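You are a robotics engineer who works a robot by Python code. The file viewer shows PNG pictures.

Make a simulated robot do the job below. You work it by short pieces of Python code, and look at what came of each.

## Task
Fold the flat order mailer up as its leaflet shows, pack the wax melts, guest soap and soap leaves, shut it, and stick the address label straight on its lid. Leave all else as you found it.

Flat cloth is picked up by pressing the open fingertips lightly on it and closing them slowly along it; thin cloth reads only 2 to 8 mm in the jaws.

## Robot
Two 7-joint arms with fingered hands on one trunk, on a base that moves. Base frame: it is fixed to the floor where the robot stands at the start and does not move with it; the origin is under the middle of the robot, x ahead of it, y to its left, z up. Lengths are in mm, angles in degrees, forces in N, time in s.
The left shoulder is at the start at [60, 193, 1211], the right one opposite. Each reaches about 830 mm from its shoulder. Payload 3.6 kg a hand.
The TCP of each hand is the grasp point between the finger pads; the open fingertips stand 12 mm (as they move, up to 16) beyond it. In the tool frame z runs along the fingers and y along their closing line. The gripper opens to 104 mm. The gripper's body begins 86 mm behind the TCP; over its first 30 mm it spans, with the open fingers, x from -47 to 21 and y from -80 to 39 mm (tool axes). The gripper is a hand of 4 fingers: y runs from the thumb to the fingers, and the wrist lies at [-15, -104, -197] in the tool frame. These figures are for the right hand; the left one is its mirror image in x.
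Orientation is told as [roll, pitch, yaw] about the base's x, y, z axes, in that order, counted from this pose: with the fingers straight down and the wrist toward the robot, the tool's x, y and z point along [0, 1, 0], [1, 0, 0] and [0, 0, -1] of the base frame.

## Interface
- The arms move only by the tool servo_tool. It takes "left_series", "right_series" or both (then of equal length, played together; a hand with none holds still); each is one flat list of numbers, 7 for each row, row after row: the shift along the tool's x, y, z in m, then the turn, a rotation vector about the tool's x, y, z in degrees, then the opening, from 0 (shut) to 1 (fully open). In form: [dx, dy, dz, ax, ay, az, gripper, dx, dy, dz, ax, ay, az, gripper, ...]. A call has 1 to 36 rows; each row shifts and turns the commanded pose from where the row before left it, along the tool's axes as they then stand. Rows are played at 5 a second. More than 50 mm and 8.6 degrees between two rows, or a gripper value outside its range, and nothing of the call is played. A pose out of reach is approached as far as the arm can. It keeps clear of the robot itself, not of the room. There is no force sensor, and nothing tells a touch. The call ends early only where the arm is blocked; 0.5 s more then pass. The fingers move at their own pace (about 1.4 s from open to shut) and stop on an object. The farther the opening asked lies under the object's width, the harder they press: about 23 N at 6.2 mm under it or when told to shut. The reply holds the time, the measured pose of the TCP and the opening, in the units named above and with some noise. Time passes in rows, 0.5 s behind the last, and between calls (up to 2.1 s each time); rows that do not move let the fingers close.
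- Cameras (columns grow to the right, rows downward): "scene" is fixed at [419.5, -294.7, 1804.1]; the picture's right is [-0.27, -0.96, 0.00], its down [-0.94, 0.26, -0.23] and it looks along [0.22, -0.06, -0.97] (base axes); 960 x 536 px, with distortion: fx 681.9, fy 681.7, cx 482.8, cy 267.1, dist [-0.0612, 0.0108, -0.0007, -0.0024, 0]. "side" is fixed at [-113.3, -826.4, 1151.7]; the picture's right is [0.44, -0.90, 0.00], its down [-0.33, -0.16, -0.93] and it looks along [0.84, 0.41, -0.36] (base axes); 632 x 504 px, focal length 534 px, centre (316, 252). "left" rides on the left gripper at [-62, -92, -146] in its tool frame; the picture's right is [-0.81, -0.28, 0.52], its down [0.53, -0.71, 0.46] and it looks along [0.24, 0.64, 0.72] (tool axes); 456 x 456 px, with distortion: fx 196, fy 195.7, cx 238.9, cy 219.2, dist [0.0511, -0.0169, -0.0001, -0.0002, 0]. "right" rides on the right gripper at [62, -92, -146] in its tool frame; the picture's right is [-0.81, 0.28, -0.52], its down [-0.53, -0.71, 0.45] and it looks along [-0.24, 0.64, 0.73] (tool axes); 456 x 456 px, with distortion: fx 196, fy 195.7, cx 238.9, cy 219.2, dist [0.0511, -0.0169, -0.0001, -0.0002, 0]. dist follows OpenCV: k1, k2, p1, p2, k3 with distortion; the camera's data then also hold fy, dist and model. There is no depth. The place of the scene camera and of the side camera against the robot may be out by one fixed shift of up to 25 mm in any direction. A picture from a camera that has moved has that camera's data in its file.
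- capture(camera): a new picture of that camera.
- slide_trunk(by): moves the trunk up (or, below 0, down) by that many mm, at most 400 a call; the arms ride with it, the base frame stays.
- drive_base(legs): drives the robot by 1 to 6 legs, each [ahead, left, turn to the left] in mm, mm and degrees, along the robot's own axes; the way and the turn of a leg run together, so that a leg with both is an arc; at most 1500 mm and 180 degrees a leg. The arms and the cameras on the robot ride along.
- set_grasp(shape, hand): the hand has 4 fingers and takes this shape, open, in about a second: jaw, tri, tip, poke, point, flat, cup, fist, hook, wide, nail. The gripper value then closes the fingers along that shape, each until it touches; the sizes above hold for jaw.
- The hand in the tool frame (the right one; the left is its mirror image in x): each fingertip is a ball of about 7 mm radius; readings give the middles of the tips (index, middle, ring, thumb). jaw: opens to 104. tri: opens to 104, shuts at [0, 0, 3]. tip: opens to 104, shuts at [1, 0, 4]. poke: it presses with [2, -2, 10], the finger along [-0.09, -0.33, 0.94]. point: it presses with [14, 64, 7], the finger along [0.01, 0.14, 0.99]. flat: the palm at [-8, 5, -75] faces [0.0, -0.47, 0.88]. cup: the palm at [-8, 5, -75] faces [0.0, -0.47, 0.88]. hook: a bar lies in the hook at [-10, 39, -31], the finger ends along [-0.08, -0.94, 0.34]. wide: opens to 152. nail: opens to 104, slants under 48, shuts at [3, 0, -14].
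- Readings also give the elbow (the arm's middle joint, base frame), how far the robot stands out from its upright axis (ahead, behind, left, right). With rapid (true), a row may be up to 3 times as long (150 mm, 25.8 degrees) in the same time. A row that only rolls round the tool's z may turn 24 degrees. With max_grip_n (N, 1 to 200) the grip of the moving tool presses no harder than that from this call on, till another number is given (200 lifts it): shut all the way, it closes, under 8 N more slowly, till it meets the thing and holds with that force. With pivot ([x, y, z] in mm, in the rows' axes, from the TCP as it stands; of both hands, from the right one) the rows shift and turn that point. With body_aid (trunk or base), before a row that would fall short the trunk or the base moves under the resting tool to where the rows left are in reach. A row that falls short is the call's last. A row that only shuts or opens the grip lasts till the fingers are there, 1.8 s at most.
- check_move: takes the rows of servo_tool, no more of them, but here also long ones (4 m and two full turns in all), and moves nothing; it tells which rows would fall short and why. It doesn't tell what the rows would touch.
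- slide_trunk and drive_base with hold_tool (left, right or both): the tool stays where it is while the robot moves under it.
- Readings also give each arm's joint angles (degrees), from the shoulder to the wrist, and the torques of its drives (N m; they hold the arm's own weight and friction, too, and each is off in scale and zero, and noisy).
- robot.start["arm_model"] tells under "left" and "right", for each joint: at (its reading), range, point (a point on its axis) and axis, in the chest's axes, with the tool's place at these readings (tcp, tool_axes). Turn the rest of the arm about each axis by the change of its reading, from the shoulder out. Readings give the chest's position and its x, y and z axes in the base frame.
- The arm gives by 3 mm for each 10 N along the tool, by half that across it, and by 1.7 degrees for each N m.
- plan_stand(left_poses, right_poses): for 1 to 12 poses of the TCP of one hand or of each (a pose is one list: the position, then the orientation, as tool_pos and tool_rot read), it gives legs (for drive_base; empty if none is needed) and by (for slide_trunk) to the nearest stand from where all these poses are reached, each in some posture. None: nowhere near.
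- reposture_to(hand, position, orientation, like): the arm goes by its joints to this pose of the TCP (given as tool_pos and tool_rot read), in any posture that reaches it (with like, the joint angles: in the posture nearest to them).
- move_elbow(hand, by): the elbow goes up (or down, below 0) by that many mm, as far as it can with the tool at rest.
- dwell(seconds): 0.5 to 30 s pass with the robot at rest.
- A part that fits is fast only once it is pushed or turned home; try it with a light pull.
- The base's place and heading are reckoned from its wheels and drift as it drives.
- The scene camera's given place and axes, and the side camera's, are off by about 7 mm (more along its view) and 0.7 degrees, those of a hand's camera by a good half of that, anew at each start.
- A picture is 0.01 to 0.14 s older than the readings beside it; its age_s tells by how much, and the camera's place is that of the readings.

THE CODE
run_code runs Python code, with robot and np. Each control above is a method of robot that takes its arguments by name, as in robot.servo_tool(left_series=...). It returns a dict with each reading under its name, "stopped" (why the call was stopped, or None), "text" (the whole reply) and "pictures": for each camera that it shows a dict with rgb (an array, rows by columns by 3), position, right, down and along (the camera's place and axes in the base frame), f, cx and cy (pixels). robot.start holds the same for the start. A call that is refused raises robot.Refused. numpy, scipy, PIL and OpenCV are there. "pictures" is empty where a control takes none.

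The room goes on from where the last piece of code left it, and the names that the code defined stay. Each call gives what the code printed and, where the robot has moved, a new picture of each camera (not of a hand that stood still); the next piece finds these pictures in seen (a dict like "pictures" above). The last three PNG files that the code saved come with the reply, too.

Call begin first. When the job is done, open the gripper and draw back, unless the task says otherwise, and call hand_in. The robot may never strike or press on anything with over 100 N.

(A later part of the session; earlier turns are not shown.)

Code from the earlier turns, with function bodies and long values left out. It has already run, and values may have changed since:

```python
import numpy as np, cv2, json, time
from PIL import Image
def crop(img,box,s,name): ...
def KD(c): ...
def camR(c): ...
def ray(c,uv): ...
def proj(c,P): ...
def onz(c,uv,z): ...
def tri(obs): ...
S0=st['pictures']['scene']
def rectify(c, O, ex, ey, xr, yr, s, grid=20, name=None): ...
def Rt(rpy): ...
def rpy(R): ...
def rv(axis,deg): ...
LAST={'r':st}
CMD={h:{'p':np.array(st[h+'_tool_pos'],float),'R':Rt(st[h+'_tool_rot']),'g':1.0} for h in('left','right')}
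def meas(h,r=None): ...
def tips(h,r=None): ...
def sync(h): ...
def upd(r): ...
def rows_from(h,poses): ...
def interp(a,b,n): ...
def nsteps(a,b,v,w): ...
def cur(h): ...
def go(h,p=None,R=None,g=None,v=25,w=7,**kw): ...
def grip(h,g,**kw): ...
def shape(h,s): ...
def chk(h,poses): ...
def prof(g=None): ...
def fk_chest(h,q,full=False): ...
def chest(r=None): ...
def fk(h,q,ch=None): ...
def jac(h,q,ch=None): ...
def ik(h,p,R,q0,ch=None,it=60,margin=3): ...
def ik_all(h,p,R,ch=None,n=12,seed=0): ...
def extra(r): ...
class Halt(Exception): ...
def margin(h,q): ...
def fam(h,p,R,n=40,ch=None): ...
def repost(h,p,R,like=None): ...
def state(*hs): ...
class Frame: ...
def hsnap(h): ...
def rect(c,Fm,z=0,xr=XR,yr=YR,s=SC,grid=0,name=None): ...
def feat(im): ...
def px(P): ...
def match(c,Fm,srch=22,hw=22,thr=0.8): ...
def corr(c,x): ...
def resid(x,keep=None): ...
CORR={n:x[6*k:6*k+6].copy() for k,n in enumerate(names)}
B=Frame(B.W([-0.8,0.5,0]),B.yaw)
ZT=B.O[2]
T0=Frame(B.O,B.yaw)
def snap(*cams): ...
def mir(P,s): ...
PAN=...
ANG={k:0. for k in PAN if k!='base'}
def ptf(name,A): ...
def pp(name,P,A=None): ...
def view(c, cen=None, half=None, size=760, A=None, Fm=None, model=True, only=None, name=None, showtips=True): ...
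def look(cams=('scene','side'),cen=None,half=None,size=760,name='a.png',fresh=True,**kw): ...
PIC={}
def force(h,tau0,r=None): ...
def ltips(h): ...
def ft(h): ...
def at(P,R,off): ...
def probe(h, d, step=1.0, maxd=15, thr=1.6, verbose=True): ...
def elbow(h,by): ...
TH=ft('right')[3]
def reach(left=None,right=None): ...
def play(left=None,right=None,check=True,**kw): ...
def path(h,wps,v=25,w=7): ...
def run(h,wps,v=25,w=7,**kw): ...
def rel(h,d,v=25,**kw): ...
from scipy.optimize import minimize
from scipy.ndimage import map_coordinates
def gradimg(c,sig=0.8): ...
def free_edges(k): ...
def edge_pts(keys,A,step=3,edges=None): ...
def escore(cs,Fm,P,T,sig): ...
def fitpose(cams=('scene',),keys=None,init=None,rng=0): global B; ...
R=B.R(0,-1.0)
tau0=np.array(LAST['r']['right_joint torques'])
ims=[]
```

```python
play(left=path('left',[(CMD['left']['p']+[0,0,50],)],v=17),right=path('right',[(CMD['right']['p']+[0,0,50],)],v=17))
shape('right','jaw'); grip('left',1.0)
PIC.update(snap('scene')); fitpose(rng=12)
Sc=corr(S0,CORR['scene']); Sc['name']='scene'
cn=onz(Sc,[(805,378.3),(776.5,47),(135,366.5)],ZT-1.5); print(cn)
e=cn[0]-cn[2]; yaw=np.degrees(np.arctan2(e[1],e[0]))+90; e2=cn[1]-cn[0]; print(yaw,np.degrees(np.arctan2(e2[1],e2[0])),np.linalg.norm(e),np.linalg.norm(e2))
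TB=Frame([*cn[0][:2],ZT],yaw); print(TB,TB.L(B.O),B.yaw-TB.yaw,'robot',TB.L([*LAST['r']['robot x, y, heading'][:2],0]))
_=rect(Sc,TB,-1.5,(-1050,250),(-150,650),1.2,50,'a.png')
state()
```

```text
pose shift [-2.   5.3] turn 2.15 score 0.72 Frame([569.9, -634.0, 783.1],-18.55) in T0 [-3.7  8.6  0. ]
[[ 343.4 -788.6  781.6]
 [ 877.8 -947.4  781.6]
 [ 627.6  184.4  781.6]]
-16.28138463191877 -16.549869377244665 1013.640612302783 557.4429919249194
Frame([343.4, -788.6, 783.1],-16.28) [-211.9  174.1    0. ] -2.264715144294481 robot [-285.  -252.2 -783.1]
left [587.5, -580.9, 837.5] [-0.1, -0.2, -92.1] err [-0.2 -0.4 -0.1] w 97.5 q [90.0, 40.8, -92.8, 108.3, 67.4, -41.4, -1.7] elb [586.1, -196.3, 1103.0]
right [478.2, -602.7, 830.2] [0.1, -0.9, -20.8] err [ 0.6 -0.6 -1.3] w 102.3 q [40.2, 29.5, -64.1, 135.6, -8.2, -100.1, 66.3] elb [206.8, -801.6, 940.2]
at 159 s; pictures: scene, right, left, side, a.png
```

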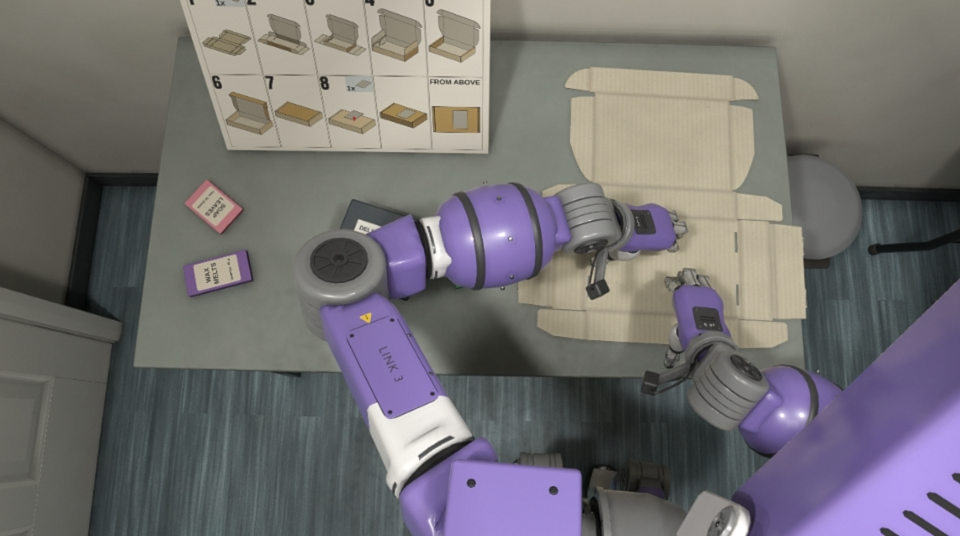

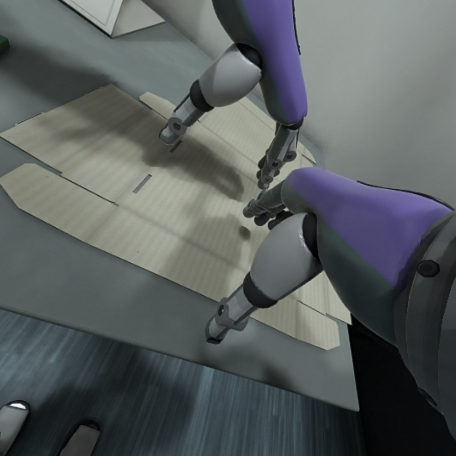

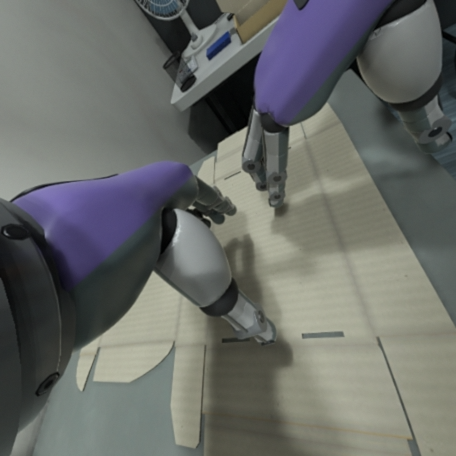

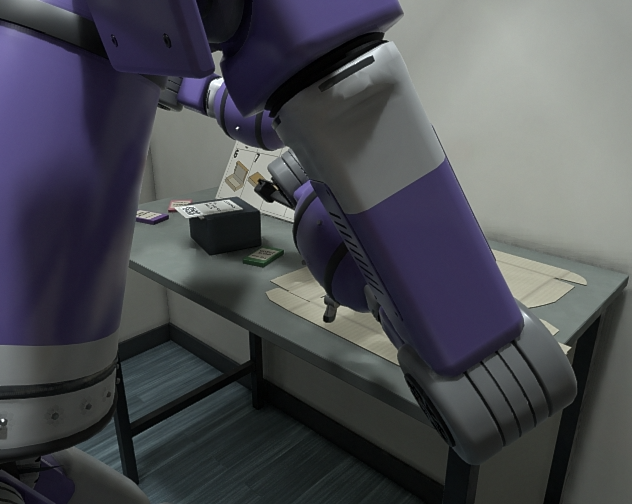

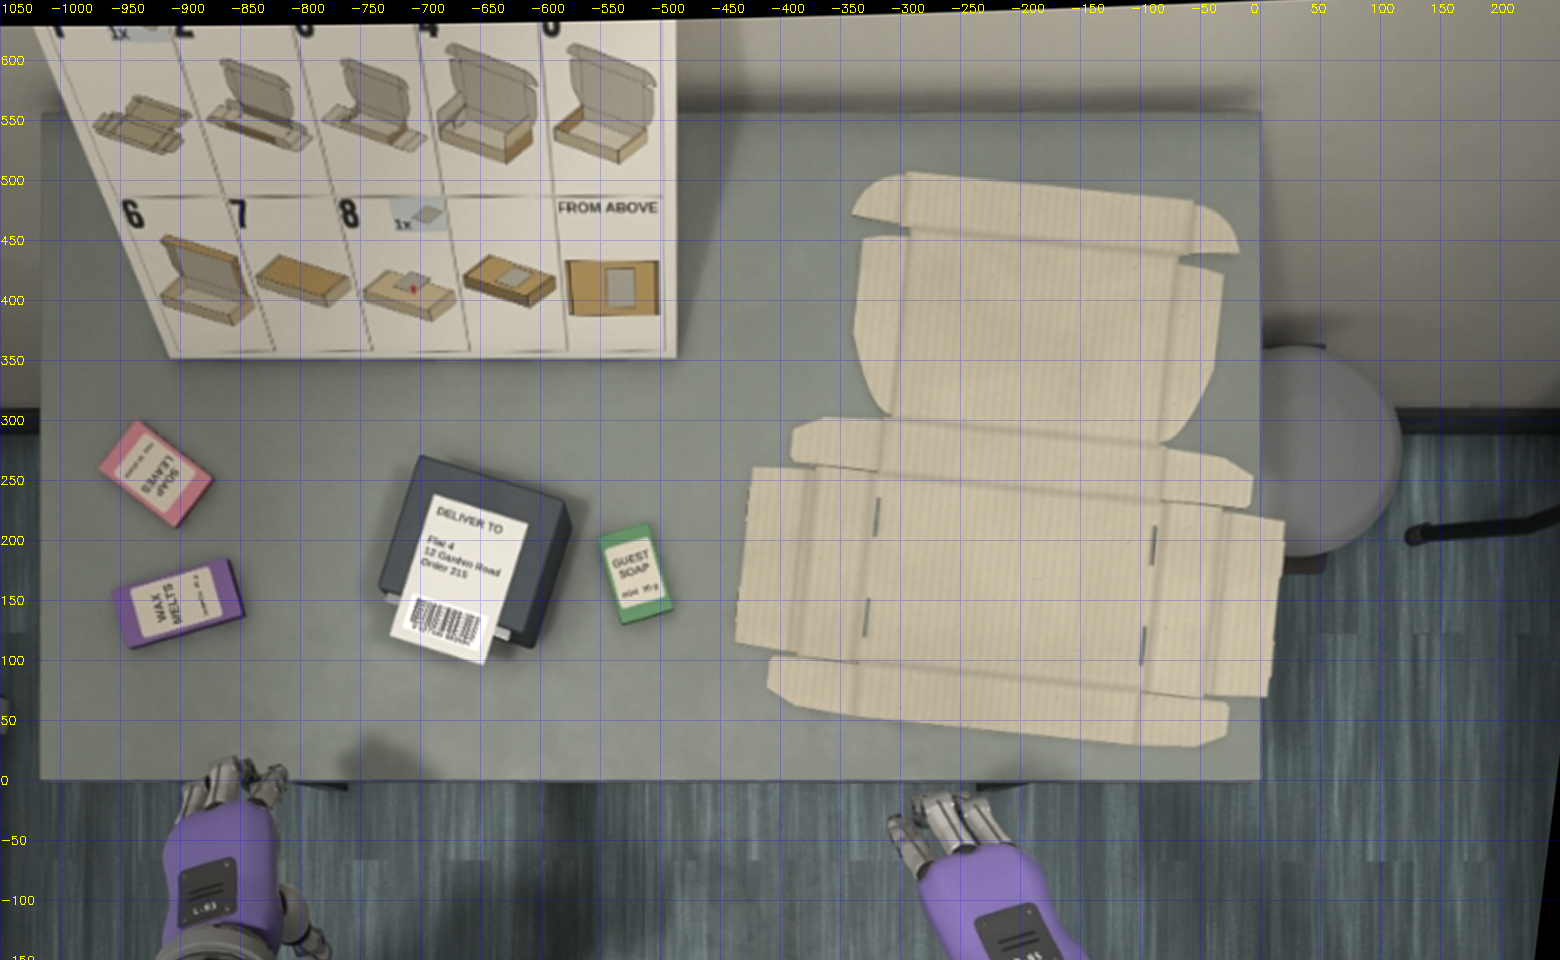

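```python
def both(wl,wr,v=25,w=7,**kw):
    # waypoint lists of equal length, played in step
    a={'left':cur('left'),'right':cur('right')};out={'left':[],'right':[]}
    for pl,pr in zip(wl,wr):
        b={};n=1
        for h,wp in(('left',pl),('right',pr)):
            b[h]=(a[h][0] if wp[0] is None else np.array(wp[0],float),a[h][1] if len(wp)<2 or wp[1] is None else wp[1],a[h][2] if len(wp)<3 or wp[2] is None else wp[2])
            n=max(n,nsteps(a[h],b[h],wp[3] if len(wp)>3 else v,w))
        for h in b: out[h]+=interp(a[h],b[h],n); a[h]=b[h]
    return play(**out,**kw)
def carry(h,F0,F1):
    p,R,g=cur(h); return (F1.W(F0.L(p)),F1.M@F0.M.T@R,g)
both([(B.W([-80,0,45]),B.R(-40)),(B.W([-80,0,16]),),(B.W([-80,0,8.5]),None,None,3)],[(B.W([80,0,45]),B.R(40)),(B.W([80,0,16]),),(B.W([80,0,8.5]),None,None,3)]); state()
F1=Frame(TB.W([-124,92,0]),TB.yaw)
both([carry('left',B,F1)],[carry('right',B,F1)],v=10); state()
both([(CMD['left']['p']+[0,0,50],)],[(CMD['right']['p']+[0,0,50],)],v=15)
PIC.update(snap('scene','left','right')); fitpose(('scene','left','right'),init=F1,rng=12); print(TB.L(B.O),B.yaw-TB.yaw)
look(('scene','side','left','right'),fresh=True)
```

```text
left [596.2, -557.9, 793.0] [-0.1, -0.3, -58.5] err [0.8 0.2 1.4] w 96.9 q [73.2, 41.9, -85.0, 113.6, 27.1, -52.8, 45.5] elb [550.1, -177.5, 1049.6]
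right [544.6, -709.8, 793.7] [-0.3, -0.2, 21.6] err [ 0.1 -0.   2.1] w 101.8 q [55.5, 51.4, -61.3, 113.4, 40.9, -48.6, 17.1] elb [206.3, -903.9, 1038.1]
left [489.5, -617.0, 792.7] [-0.1, -0.1, -56.0] err [0.6 1.6 1.1] w 97.4 q [65.9, 27.1, -87.2, 119.6, 12.0, -72.4, 58.2] elb [525.8, -246.5, 995.3]
right [444.8, -771.4, 793.7] [-0.1, -0.4, 23.2] err [0.7 0.7 2.1] w 103.5 q [45.5, 73.9, -60.7, 122.6, 45.6, -31.4, 13.0] elb [116.6, -940.5, 1111.9]
pose shift [-10.4  14.9] turn 4.34 score 0.14 Frame([483.8, -689.5, 783.1],-11.94) in T0 [ 80.1 -50.4   0. ]
[-134.4  106.9    0. ] 4.344869922991034
at 170 s; pictures: scene, right, left, side, a.png
```

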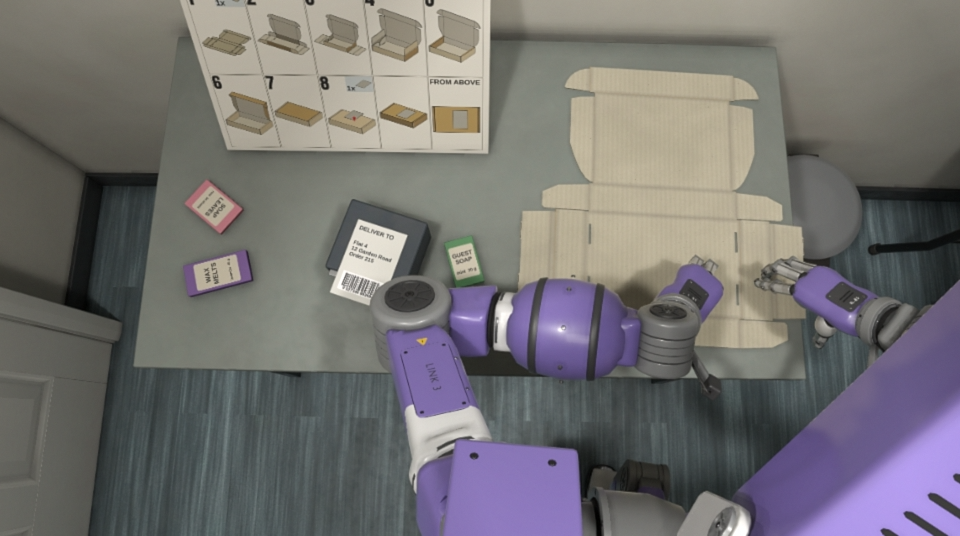

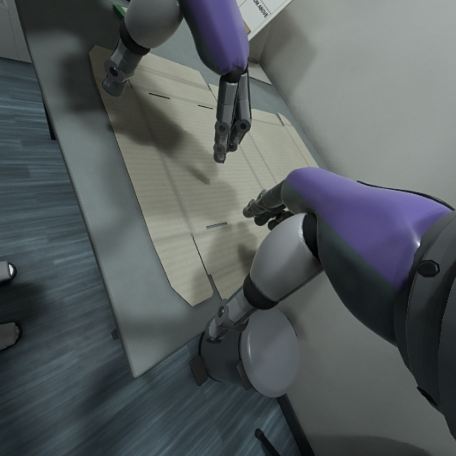

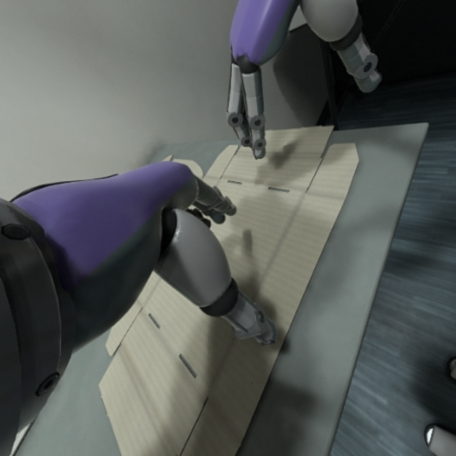

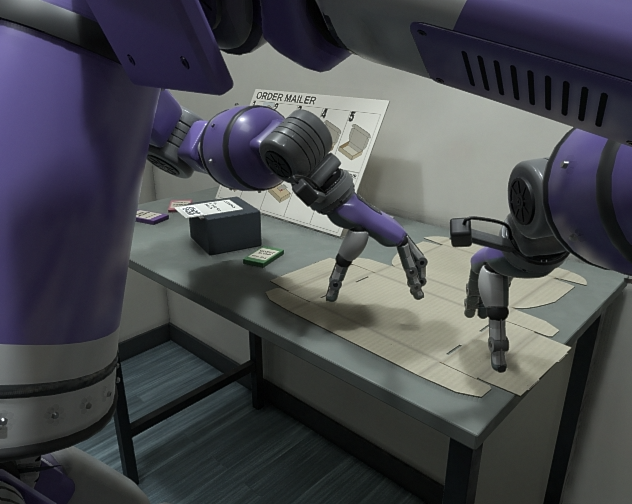

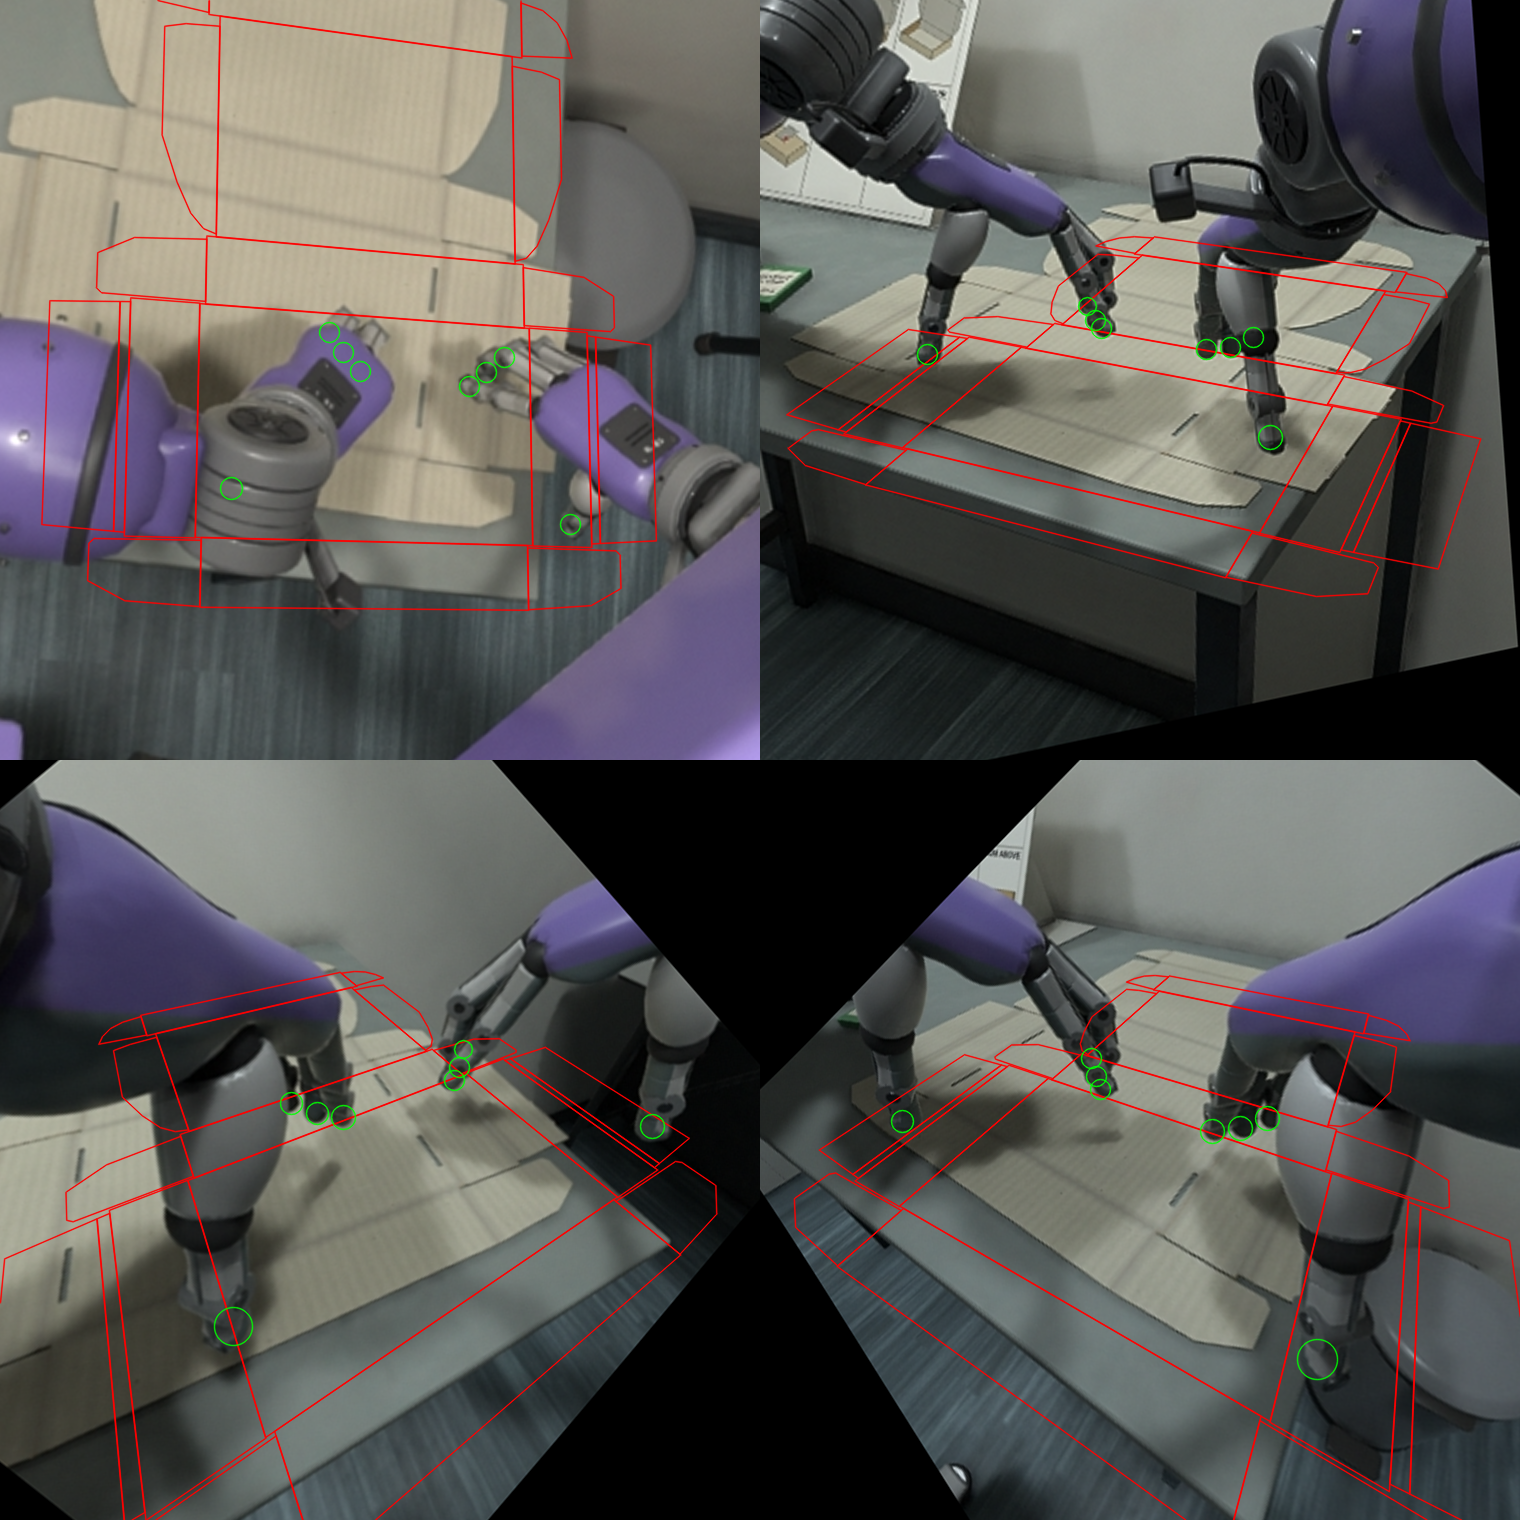

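```python
B=Frame([569.9,-634.0,783.1],-18.55); PIC.update(snap('scene')); fitpose()
run('right',[(B.W([230,-20,110]),B.R(40))])
run('left',[(B.W([-30,0,50]),B.R(-75))]); shape('left','wide'); print(ft('left'),LAST['r']['left_gripper_width']); state('left')
look(('scene','side','left','right'),[-30,0,40],150,model=False)
```

```text
pose shift [-0.1 -0. ] turn -0.00 score 0.68 Frame([569.9, -633.9, 783.1],-18.55) in T0 [-3.8  8.6  0. ]
[[ -6.6  82.5 -12.4]
 [ 11.7  82.  -12.5]
 [ 27.9  81.7 -15.5]
 [ -0.9 -82.8 -14.1]] 150.0
left [580.4, -606.1, 833.4] [0.1, 0.1, -93.5] err [ 0.9 -0.6  0.3] w 150.0 q [89.0, 36.0, -92.1, 105.4, 66.4, -42.6, -1.5] elb [586.9, -219.7, 1095.7]
at 177 s; pictures: scene, right, left, side, a.png
```

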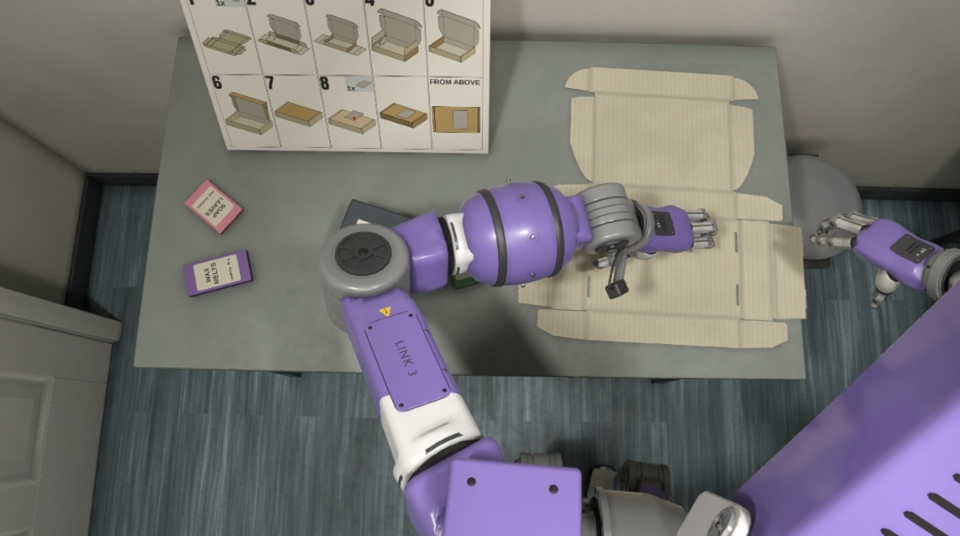

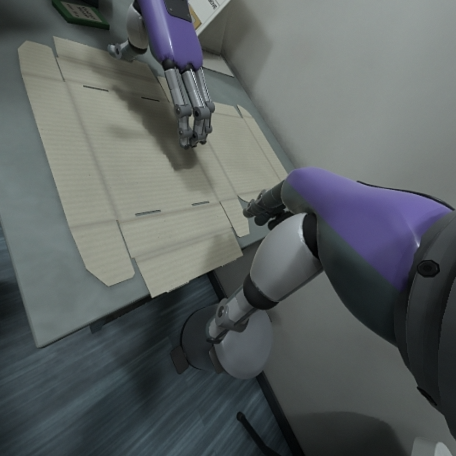

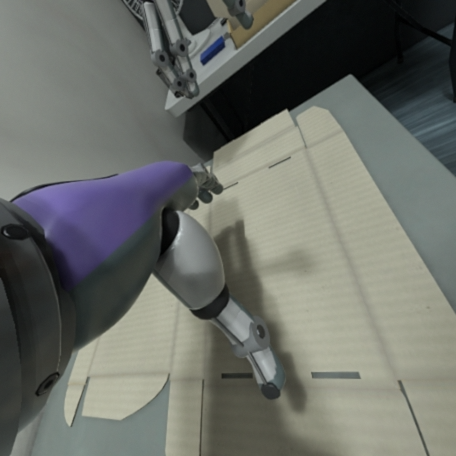

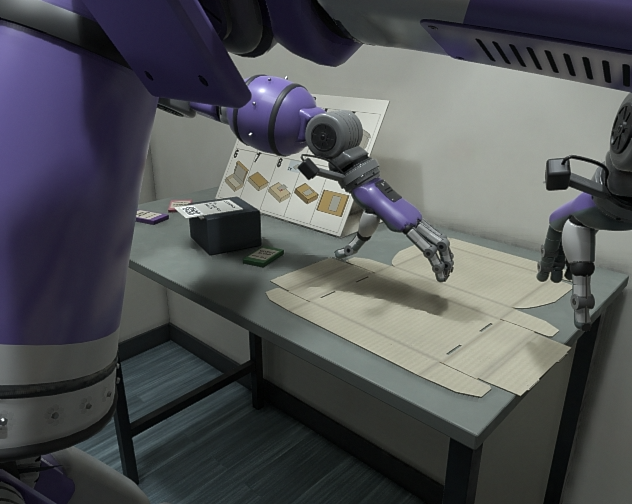

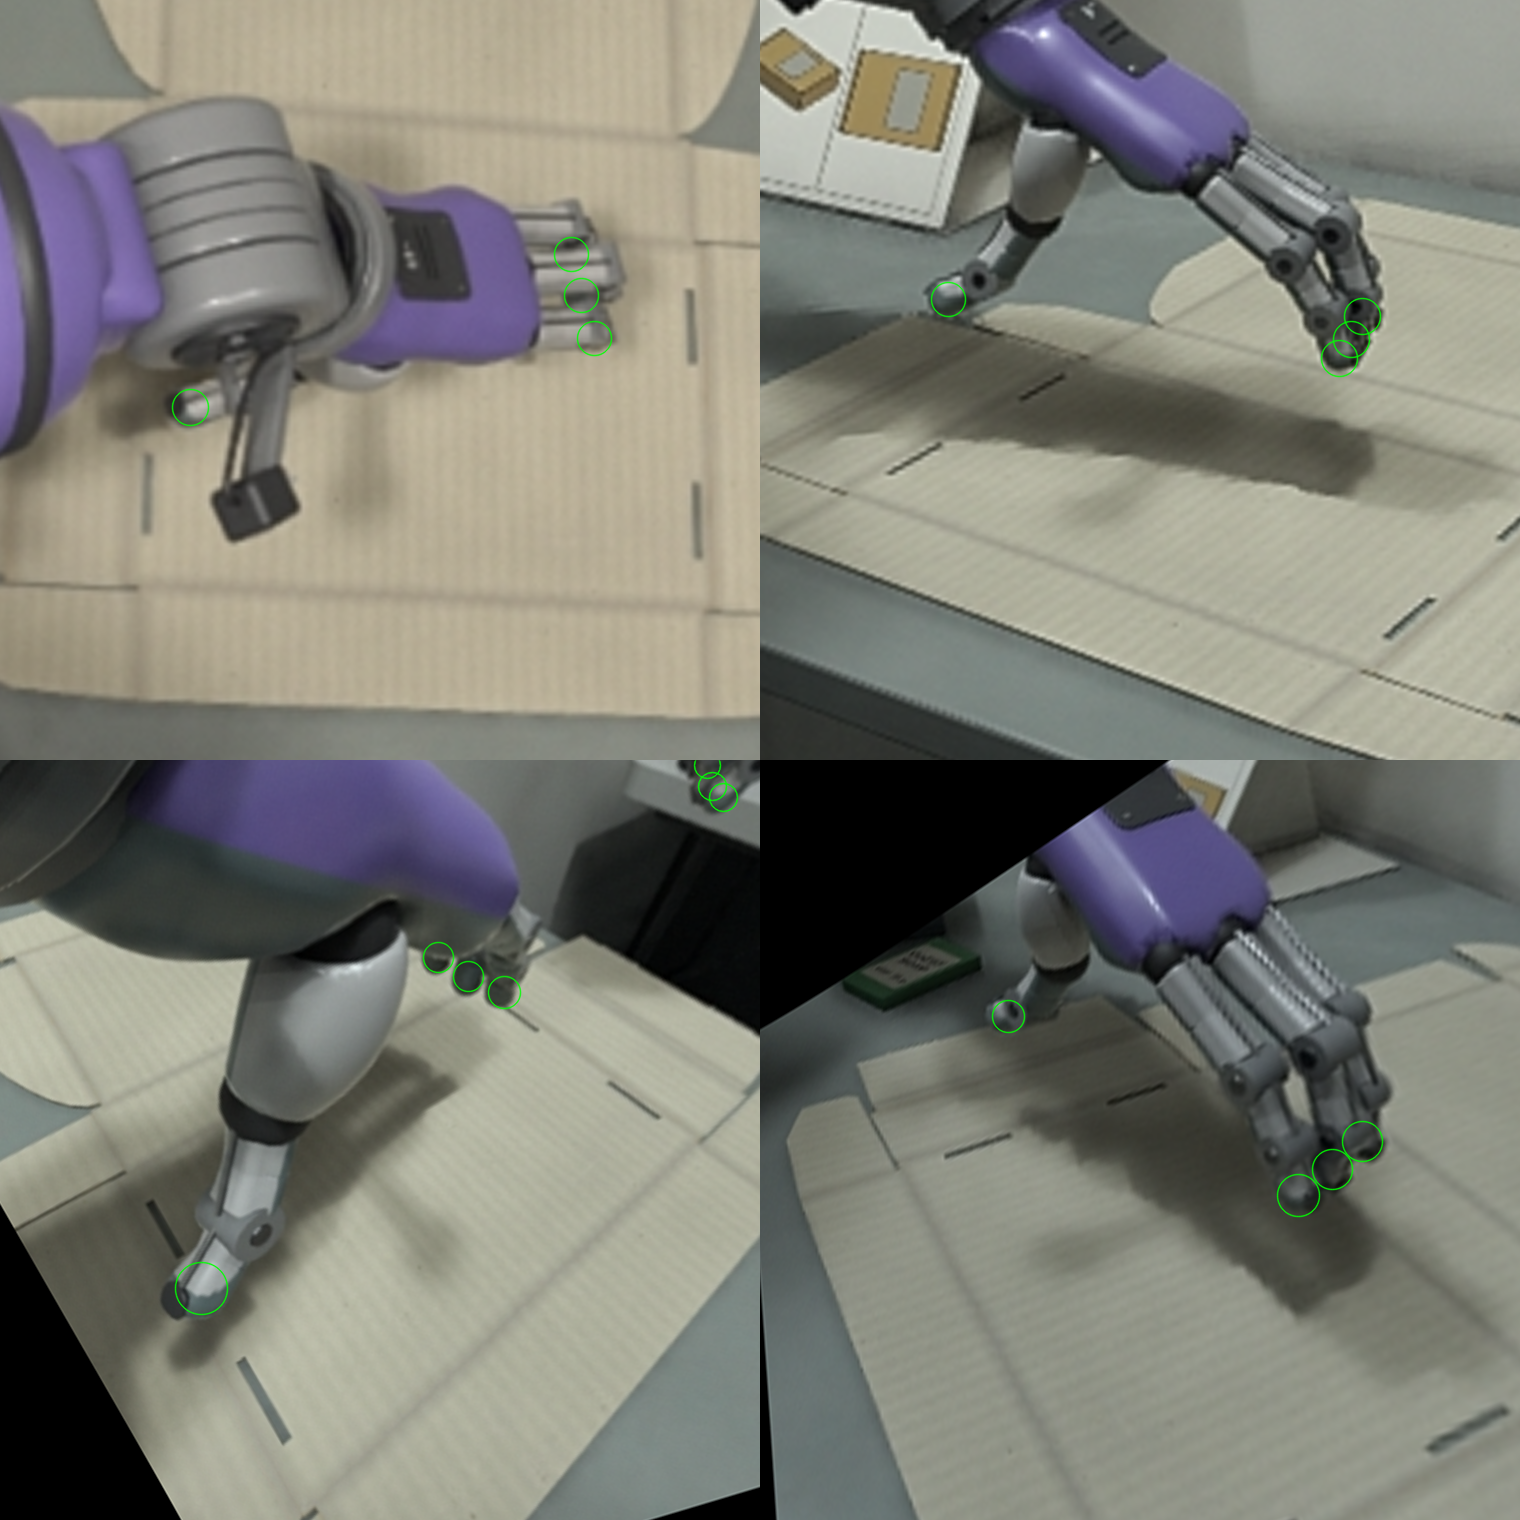

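```python
run('left',[(B.W([-15,10,0]),)]); probe('left',[0,0,-1],1.5,15,3.0); print(ltips('left'),ft('left'))
tau0=np.array(LAST['r']['left_joint torques'])
rel('left',[22,-20,0],v=5); print(force('left',tau0)@B.M); state('left')
PIC.update(snap('scene')); fitpose(rng=30)
look(('scene','side'))
```

```text
cmd [-15.   10.   -1.5] lag 0.2 F [ 1.6  0.2 -1.3]
 cmd [-15.  10.  -3.] lag 0.7 F [-0.   0.1 -1. ]
 cmd [-15.   10.   -4.5] lag -0.7 F [ 2.5  0.7 -2.3]
 cmd [-15.  10.  -6.] lag 0.7 F [ 3.2  1.  -2.5]
 cmd [-15.   10.   -7.5] lag 1.1 F [ 1.8  0.3 -1.2]
 cmd [-15.  10.  -9.] lag 2.3 F [ 1.2  0.3 -2.2]
 cmd [-15.   10.  -10.5] lag 3.3 F [ 2.5  1.4 -5.6]
[[ 65.8  28.4   7. ]
 [ 63.4  45.2   7.2]
 [ 58.8  61.   10.1]
 [-95.8  -9.6   7.3]] [[ -5.4  82.4 -13.8]
 [ 11.5  84.4 -14. ]
 [ 27.9  84.1 -16.9]
 [ -0.1 -83.6 -14.9]]
[-1.1 -3.6  0.8]
left [560.1, -639.1, 775.0] [0.2, -0.7, -93.3] err [ 1.9 -1.7  2.4] w 150.8 q [81.5, 28.4, -92.6, 97.1, 57.7, -38.8, 0.7] elb [570.0, -256.8, 1051.7]
pose shift [ 0.7 -0.8] turn -0.03 score 0.77 Frame([568.9, -634.3, 783.1],-18.59) in T0 [-3.   7.8  0. ]
at 183 s; pictures: scene, left, side, a.png
```

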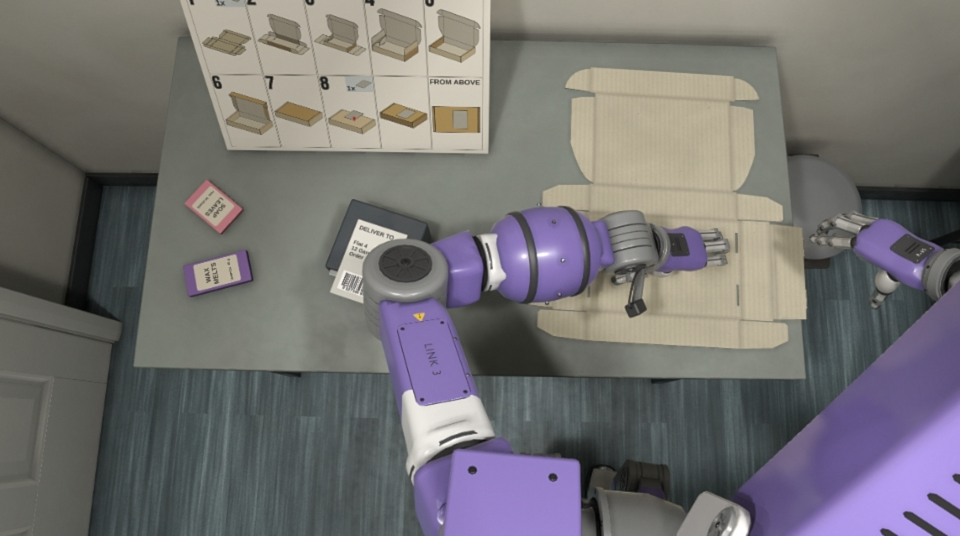

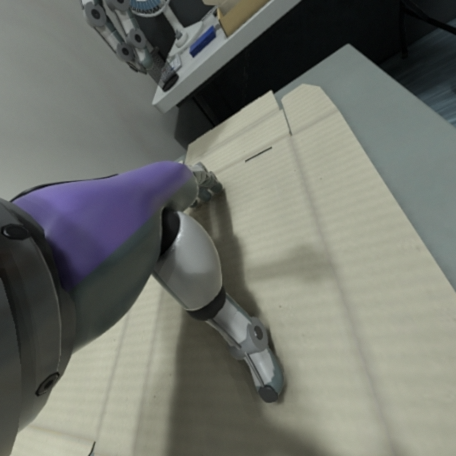

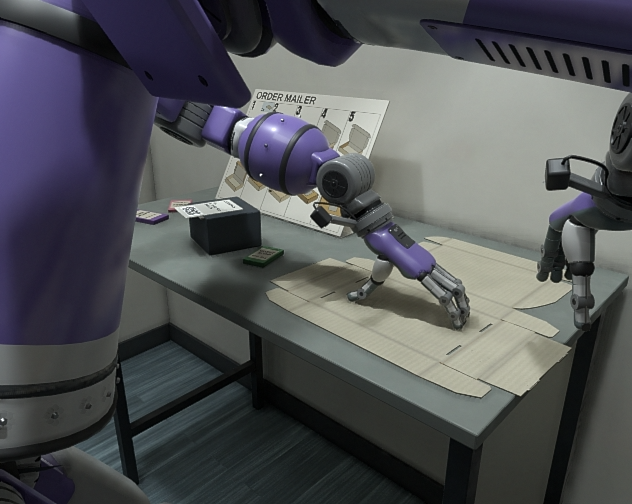

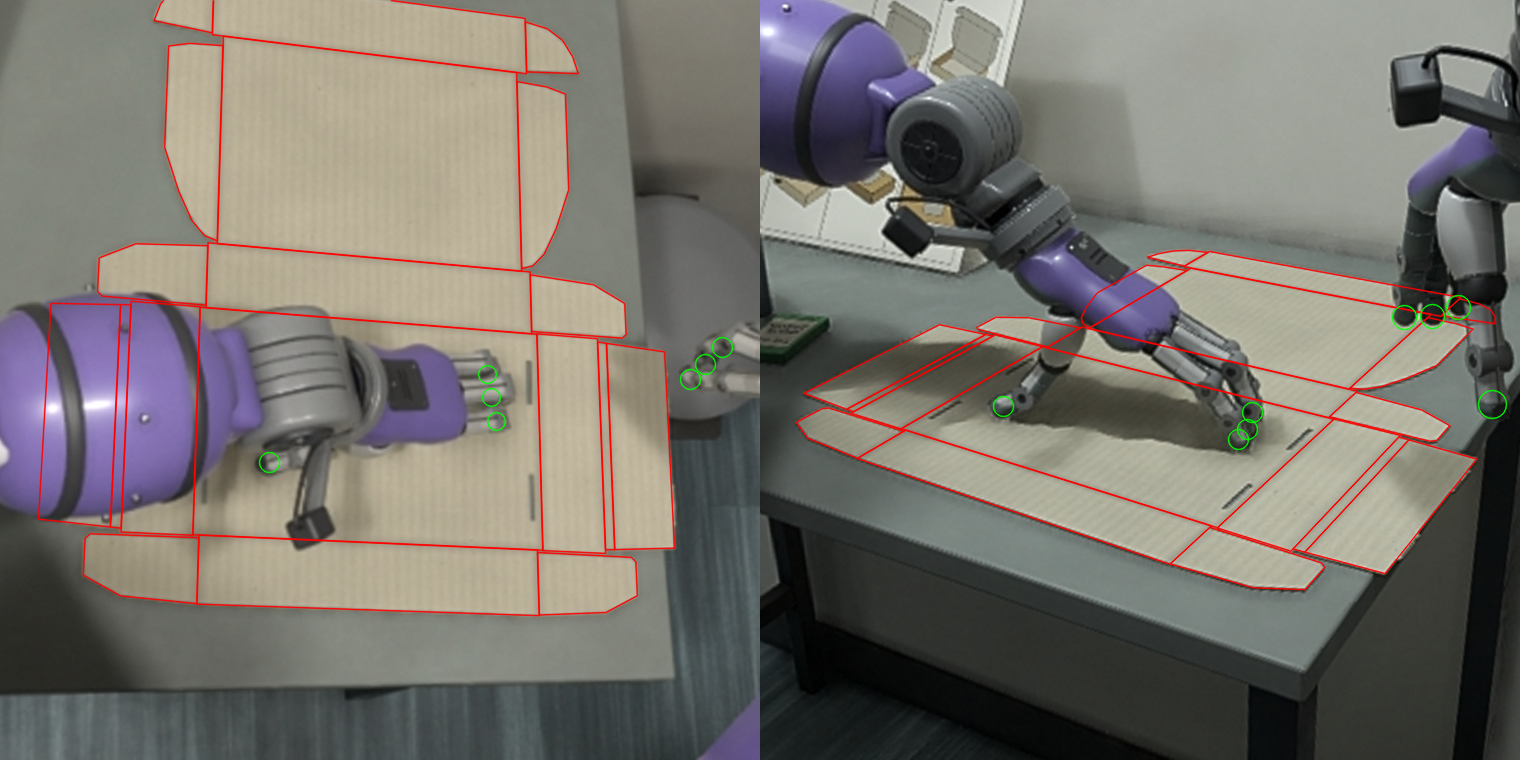

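```python
rel('left',[0,0,20]); R=B.R(-75,-8); TH=ft('left')[3]
run('left',[(at([-40,20,20],R,TH),R),(at([-40,20,9],R,TH),)],v=15); probe('left',[0,0,-1],1.5,15,3.0); print(ltips('left'))
tau0=np.array(LAST['r']['left_joint torques'])
rel('left',[22,-20,0],v=5); print(force('left',tau0)@B.M); state('left')
PIC.update(snap('scene')); fitpose(rng=30)
look(('scene','side'))
```

```text
cmd [41.3 41.2  4.6] lag 0.1 F [-2.6 -2.5  2.4]
 cmd [41.3 41.2  3.1] lag 0.5 F [ 0.7  0.3 -1. ]
 cmd [41.3 41.2  1.6] lag 1.0 F [ 1.3  0.2 -2.1]
 cmd [41.3 41.2  0.1] lag 2.1 F [ 1.   0.9 -3.6]
 cmd [41.3 41.2 -1.4] lag 1.8 F [ 1.5  0.6 -4.9]
 cmd [41.3 41.2 -2.9] lag 3.0 F [-0.2  0.1 -5.7]
[[119.8  56.2  24.6]
 [116.7  72.6  24.3]
 [112.6  88.7  27.7]
 [-41.3  19.6   4. ]]
[ 1.4 -2.4  2. ]
left [570.7, -702.5, 782.6] [-0.1, -7.5, -93.9] err [ 1.9 -1.5  2.4] w 150.7 q [82.0, 20.6, -91.7, 86.5, 64.6, -31.6, -6.3] elb [571.6, -297.7, 1051.1]
pose shift [10.8 -9.2] turn 1.39 score 0.77 Frame([556.7, -641.6, 783.1],-17.20) in T0 [ 8.3 -0.8  0. ]
at 190 s; pictures: scene, left, side, a.png
```

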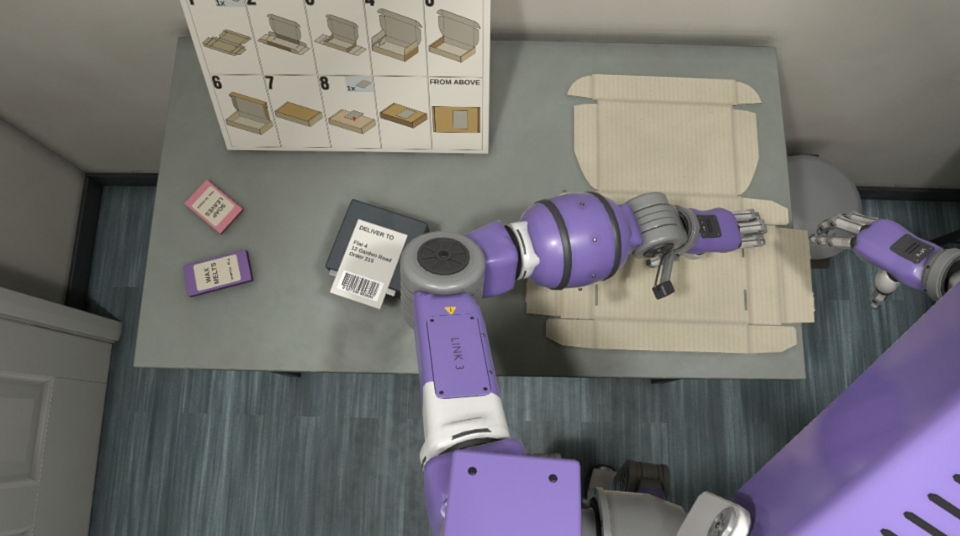

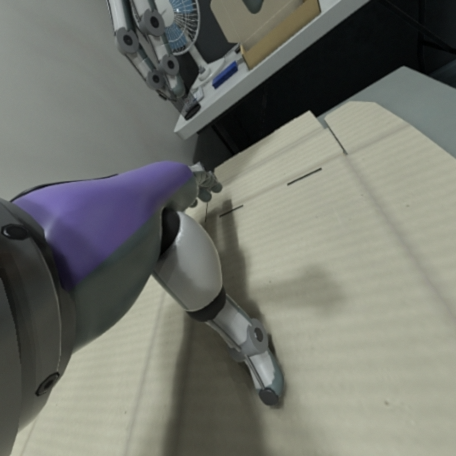

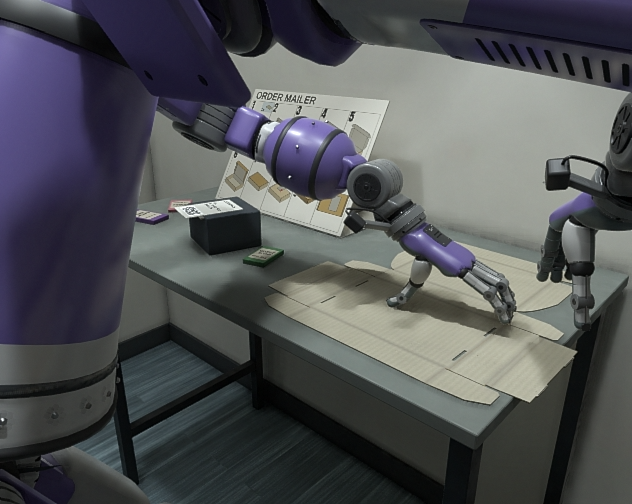

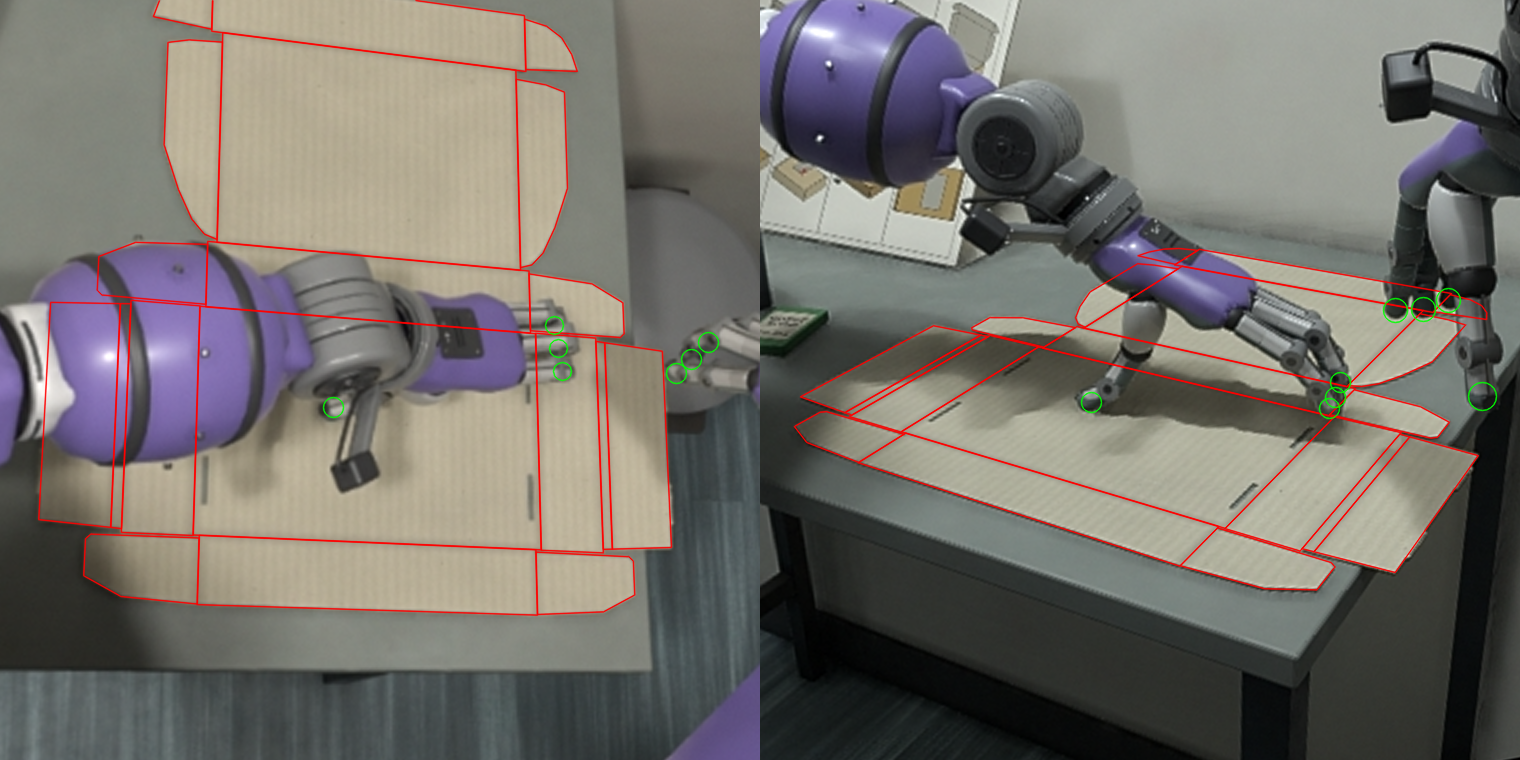

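```python
rel('left',[0,0,15])
run('left',[(at([-30,50,14],R,TH),R),(at([-30,50,4],R,TH),),(at([-30,50,-3],R,TH),None,None,2)],v=15); print(ltips('left'),ft('left')); state('left')
tau0=np.array(LAST['r']['left_joint torques'])
rel('left',[22,-22,0],v=4); print(force('left',tau0)@B.M); state('left')
PIC.update(snap('scene')); fitpose(rng=30); print(TB.L(B.O),B.yaw-TB.yaw)
```

```text
[[130.3  83.6  22.4]
 [127.5 100.1  22.2]
 [123.8 116.3  25.7]
 [-30.9  49.8   3.2]] [[ -5.4  82.4 -13.8]
 [ 11.3  83.5 -13.5]
 [ 27.9  84.1 -16.9]
 [ -0.3 -83.4 -15.4]]
left [608.4, -711.3, 781.5] [-0.1, -7.2, -93.6] err [0.9 0.2 4.3] w 150.7 q [83.4, 17.2, -90.1, 76.0, 77.2, -31.7, -19.7] elb [572.3, -315.1, 1055.9]
[ 1.7 -5.2  1. ]
left [581.8, -726.5, 782.2] [0.1, -6.8, -94.2] err [ 1.8 -0.4  5. ] w 150.7 q [83.6, 15.3, -91.9, 78.7, 70.3, -31.7, -11.4] elb [570.4, -326.3, 1050.4]
pose shift [ 16.5 -16.1] turn 0.37 score 0.70 Frame([536.5, -652.6, 783.1],-16.82) in T0 [ 26.1 -15.4   0. ]
[-184.7  147.2    0. ] -0.5412182367972704
at 194 s; pictures: scene, left, side
```

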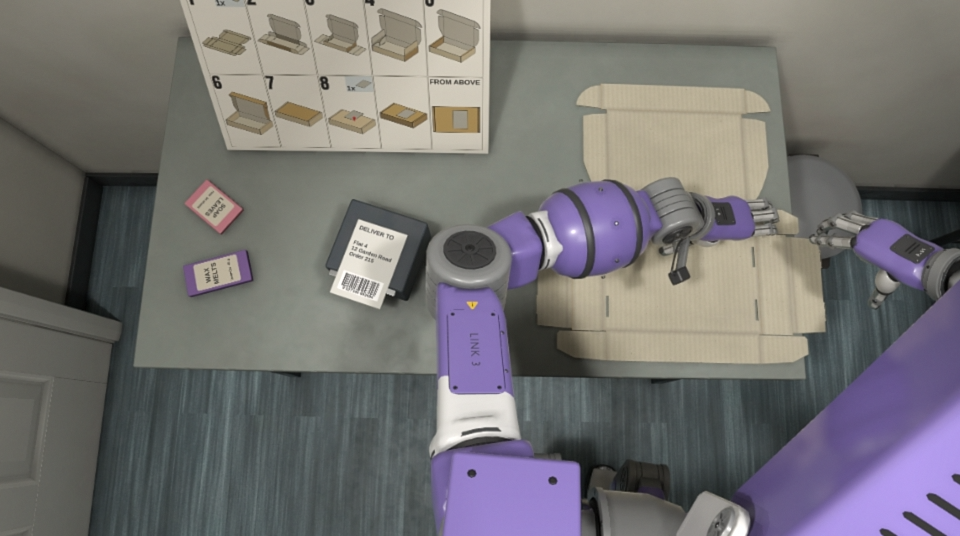

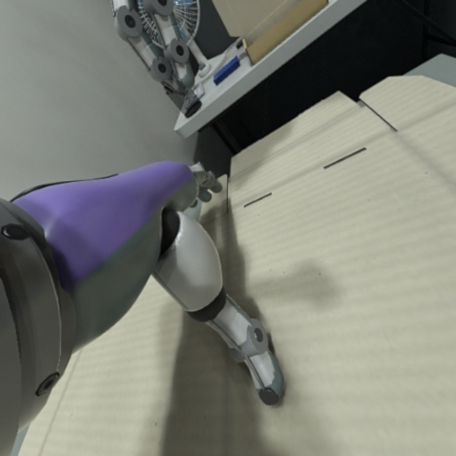

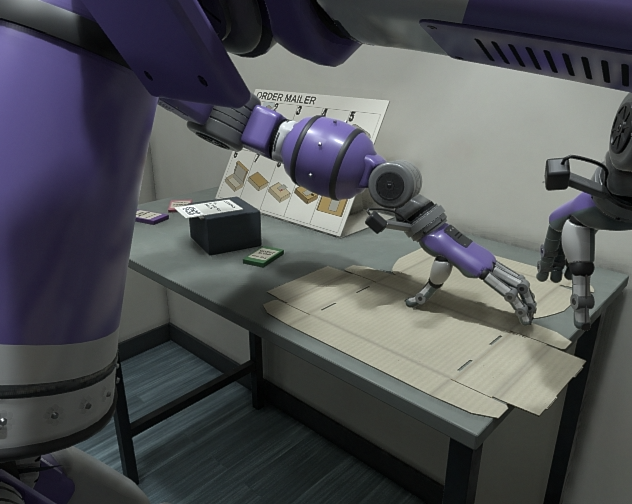

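```python
run('right',[(TB.W([150,120,170]),TB.R(50))])
def drag_to(h,target,maxn=6,tol=2.5,gain=1.25,stepmax=40):
    for k in range(maxn):
        d=TB.W([*target,0])-B.O; d[2]=0; L=np.linalg.norm(d)
        if L<tol: break
        d*=min(1,stepmax/L); go(h,CMD[h]['p']+d*gain,v=5)
        PIC.update(snap('scene')); fitpose(init=Frame(B.O+d,B.yaw),rng=12); print('  TB',TB.L(B.O),'%.1f'%(B.yaw-TB.yaw),'lag',meas(h)[0]-CMD[h]['p'])
drag_to('left',(-124,92))
rel('left',[0,0,40]); state()
look(('scene','side'))
```

```text
pose shift [-5.  3.] turn 0.65 score 0.76 Frame([506.7, -669.6, 783.1],-16.17) in T0 [ 53.  -36.7   0. ]
  TB [-160.   123.3    0. ] 0.1 lag [2.5 1.3 3.2]
pose shift [-1.5  1.5] turn 1.36 score 0.77 Frame([474.8, -690.2, 783.1],-14.81) in T0 [ 84.1 -58.5   0. ]
  TB [-131.3   98.5    0. ] 1.5 lag [2.2 1.1 3.2]
pose shift [-0.8  1.5] turn 0.36 score 0.78 Frame([468.2, -695.0, 783.1],-14.45) in T0 [ 91.  -62.9   0. ]
  TB [-124.8   93.5    0. ] 1.8 lag [1.9 0.9 3.9]
left [484.2, -784.5, 818.3] [-0.3, -8.2, -93.7] err [-0.6  1.1  1.1] w 150.7 q [79.0, 6.3, -88.0, 87.7, 46.4, -42.3, 12.6] elb [547.4, -368.5, 1032.2]
right [416.2, -966.7, 954.8] [-0.1, -0.2, 33.4] err [-0.4 -0.5  1.7] w 103.8 q [59.2, 94.6, -49.5, 100.5, 124.6, -52.7, -61.9] elb [74.8, -945.1, 1224.0]
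at 203 s; pictures: scene, right, left, side, a.png
```

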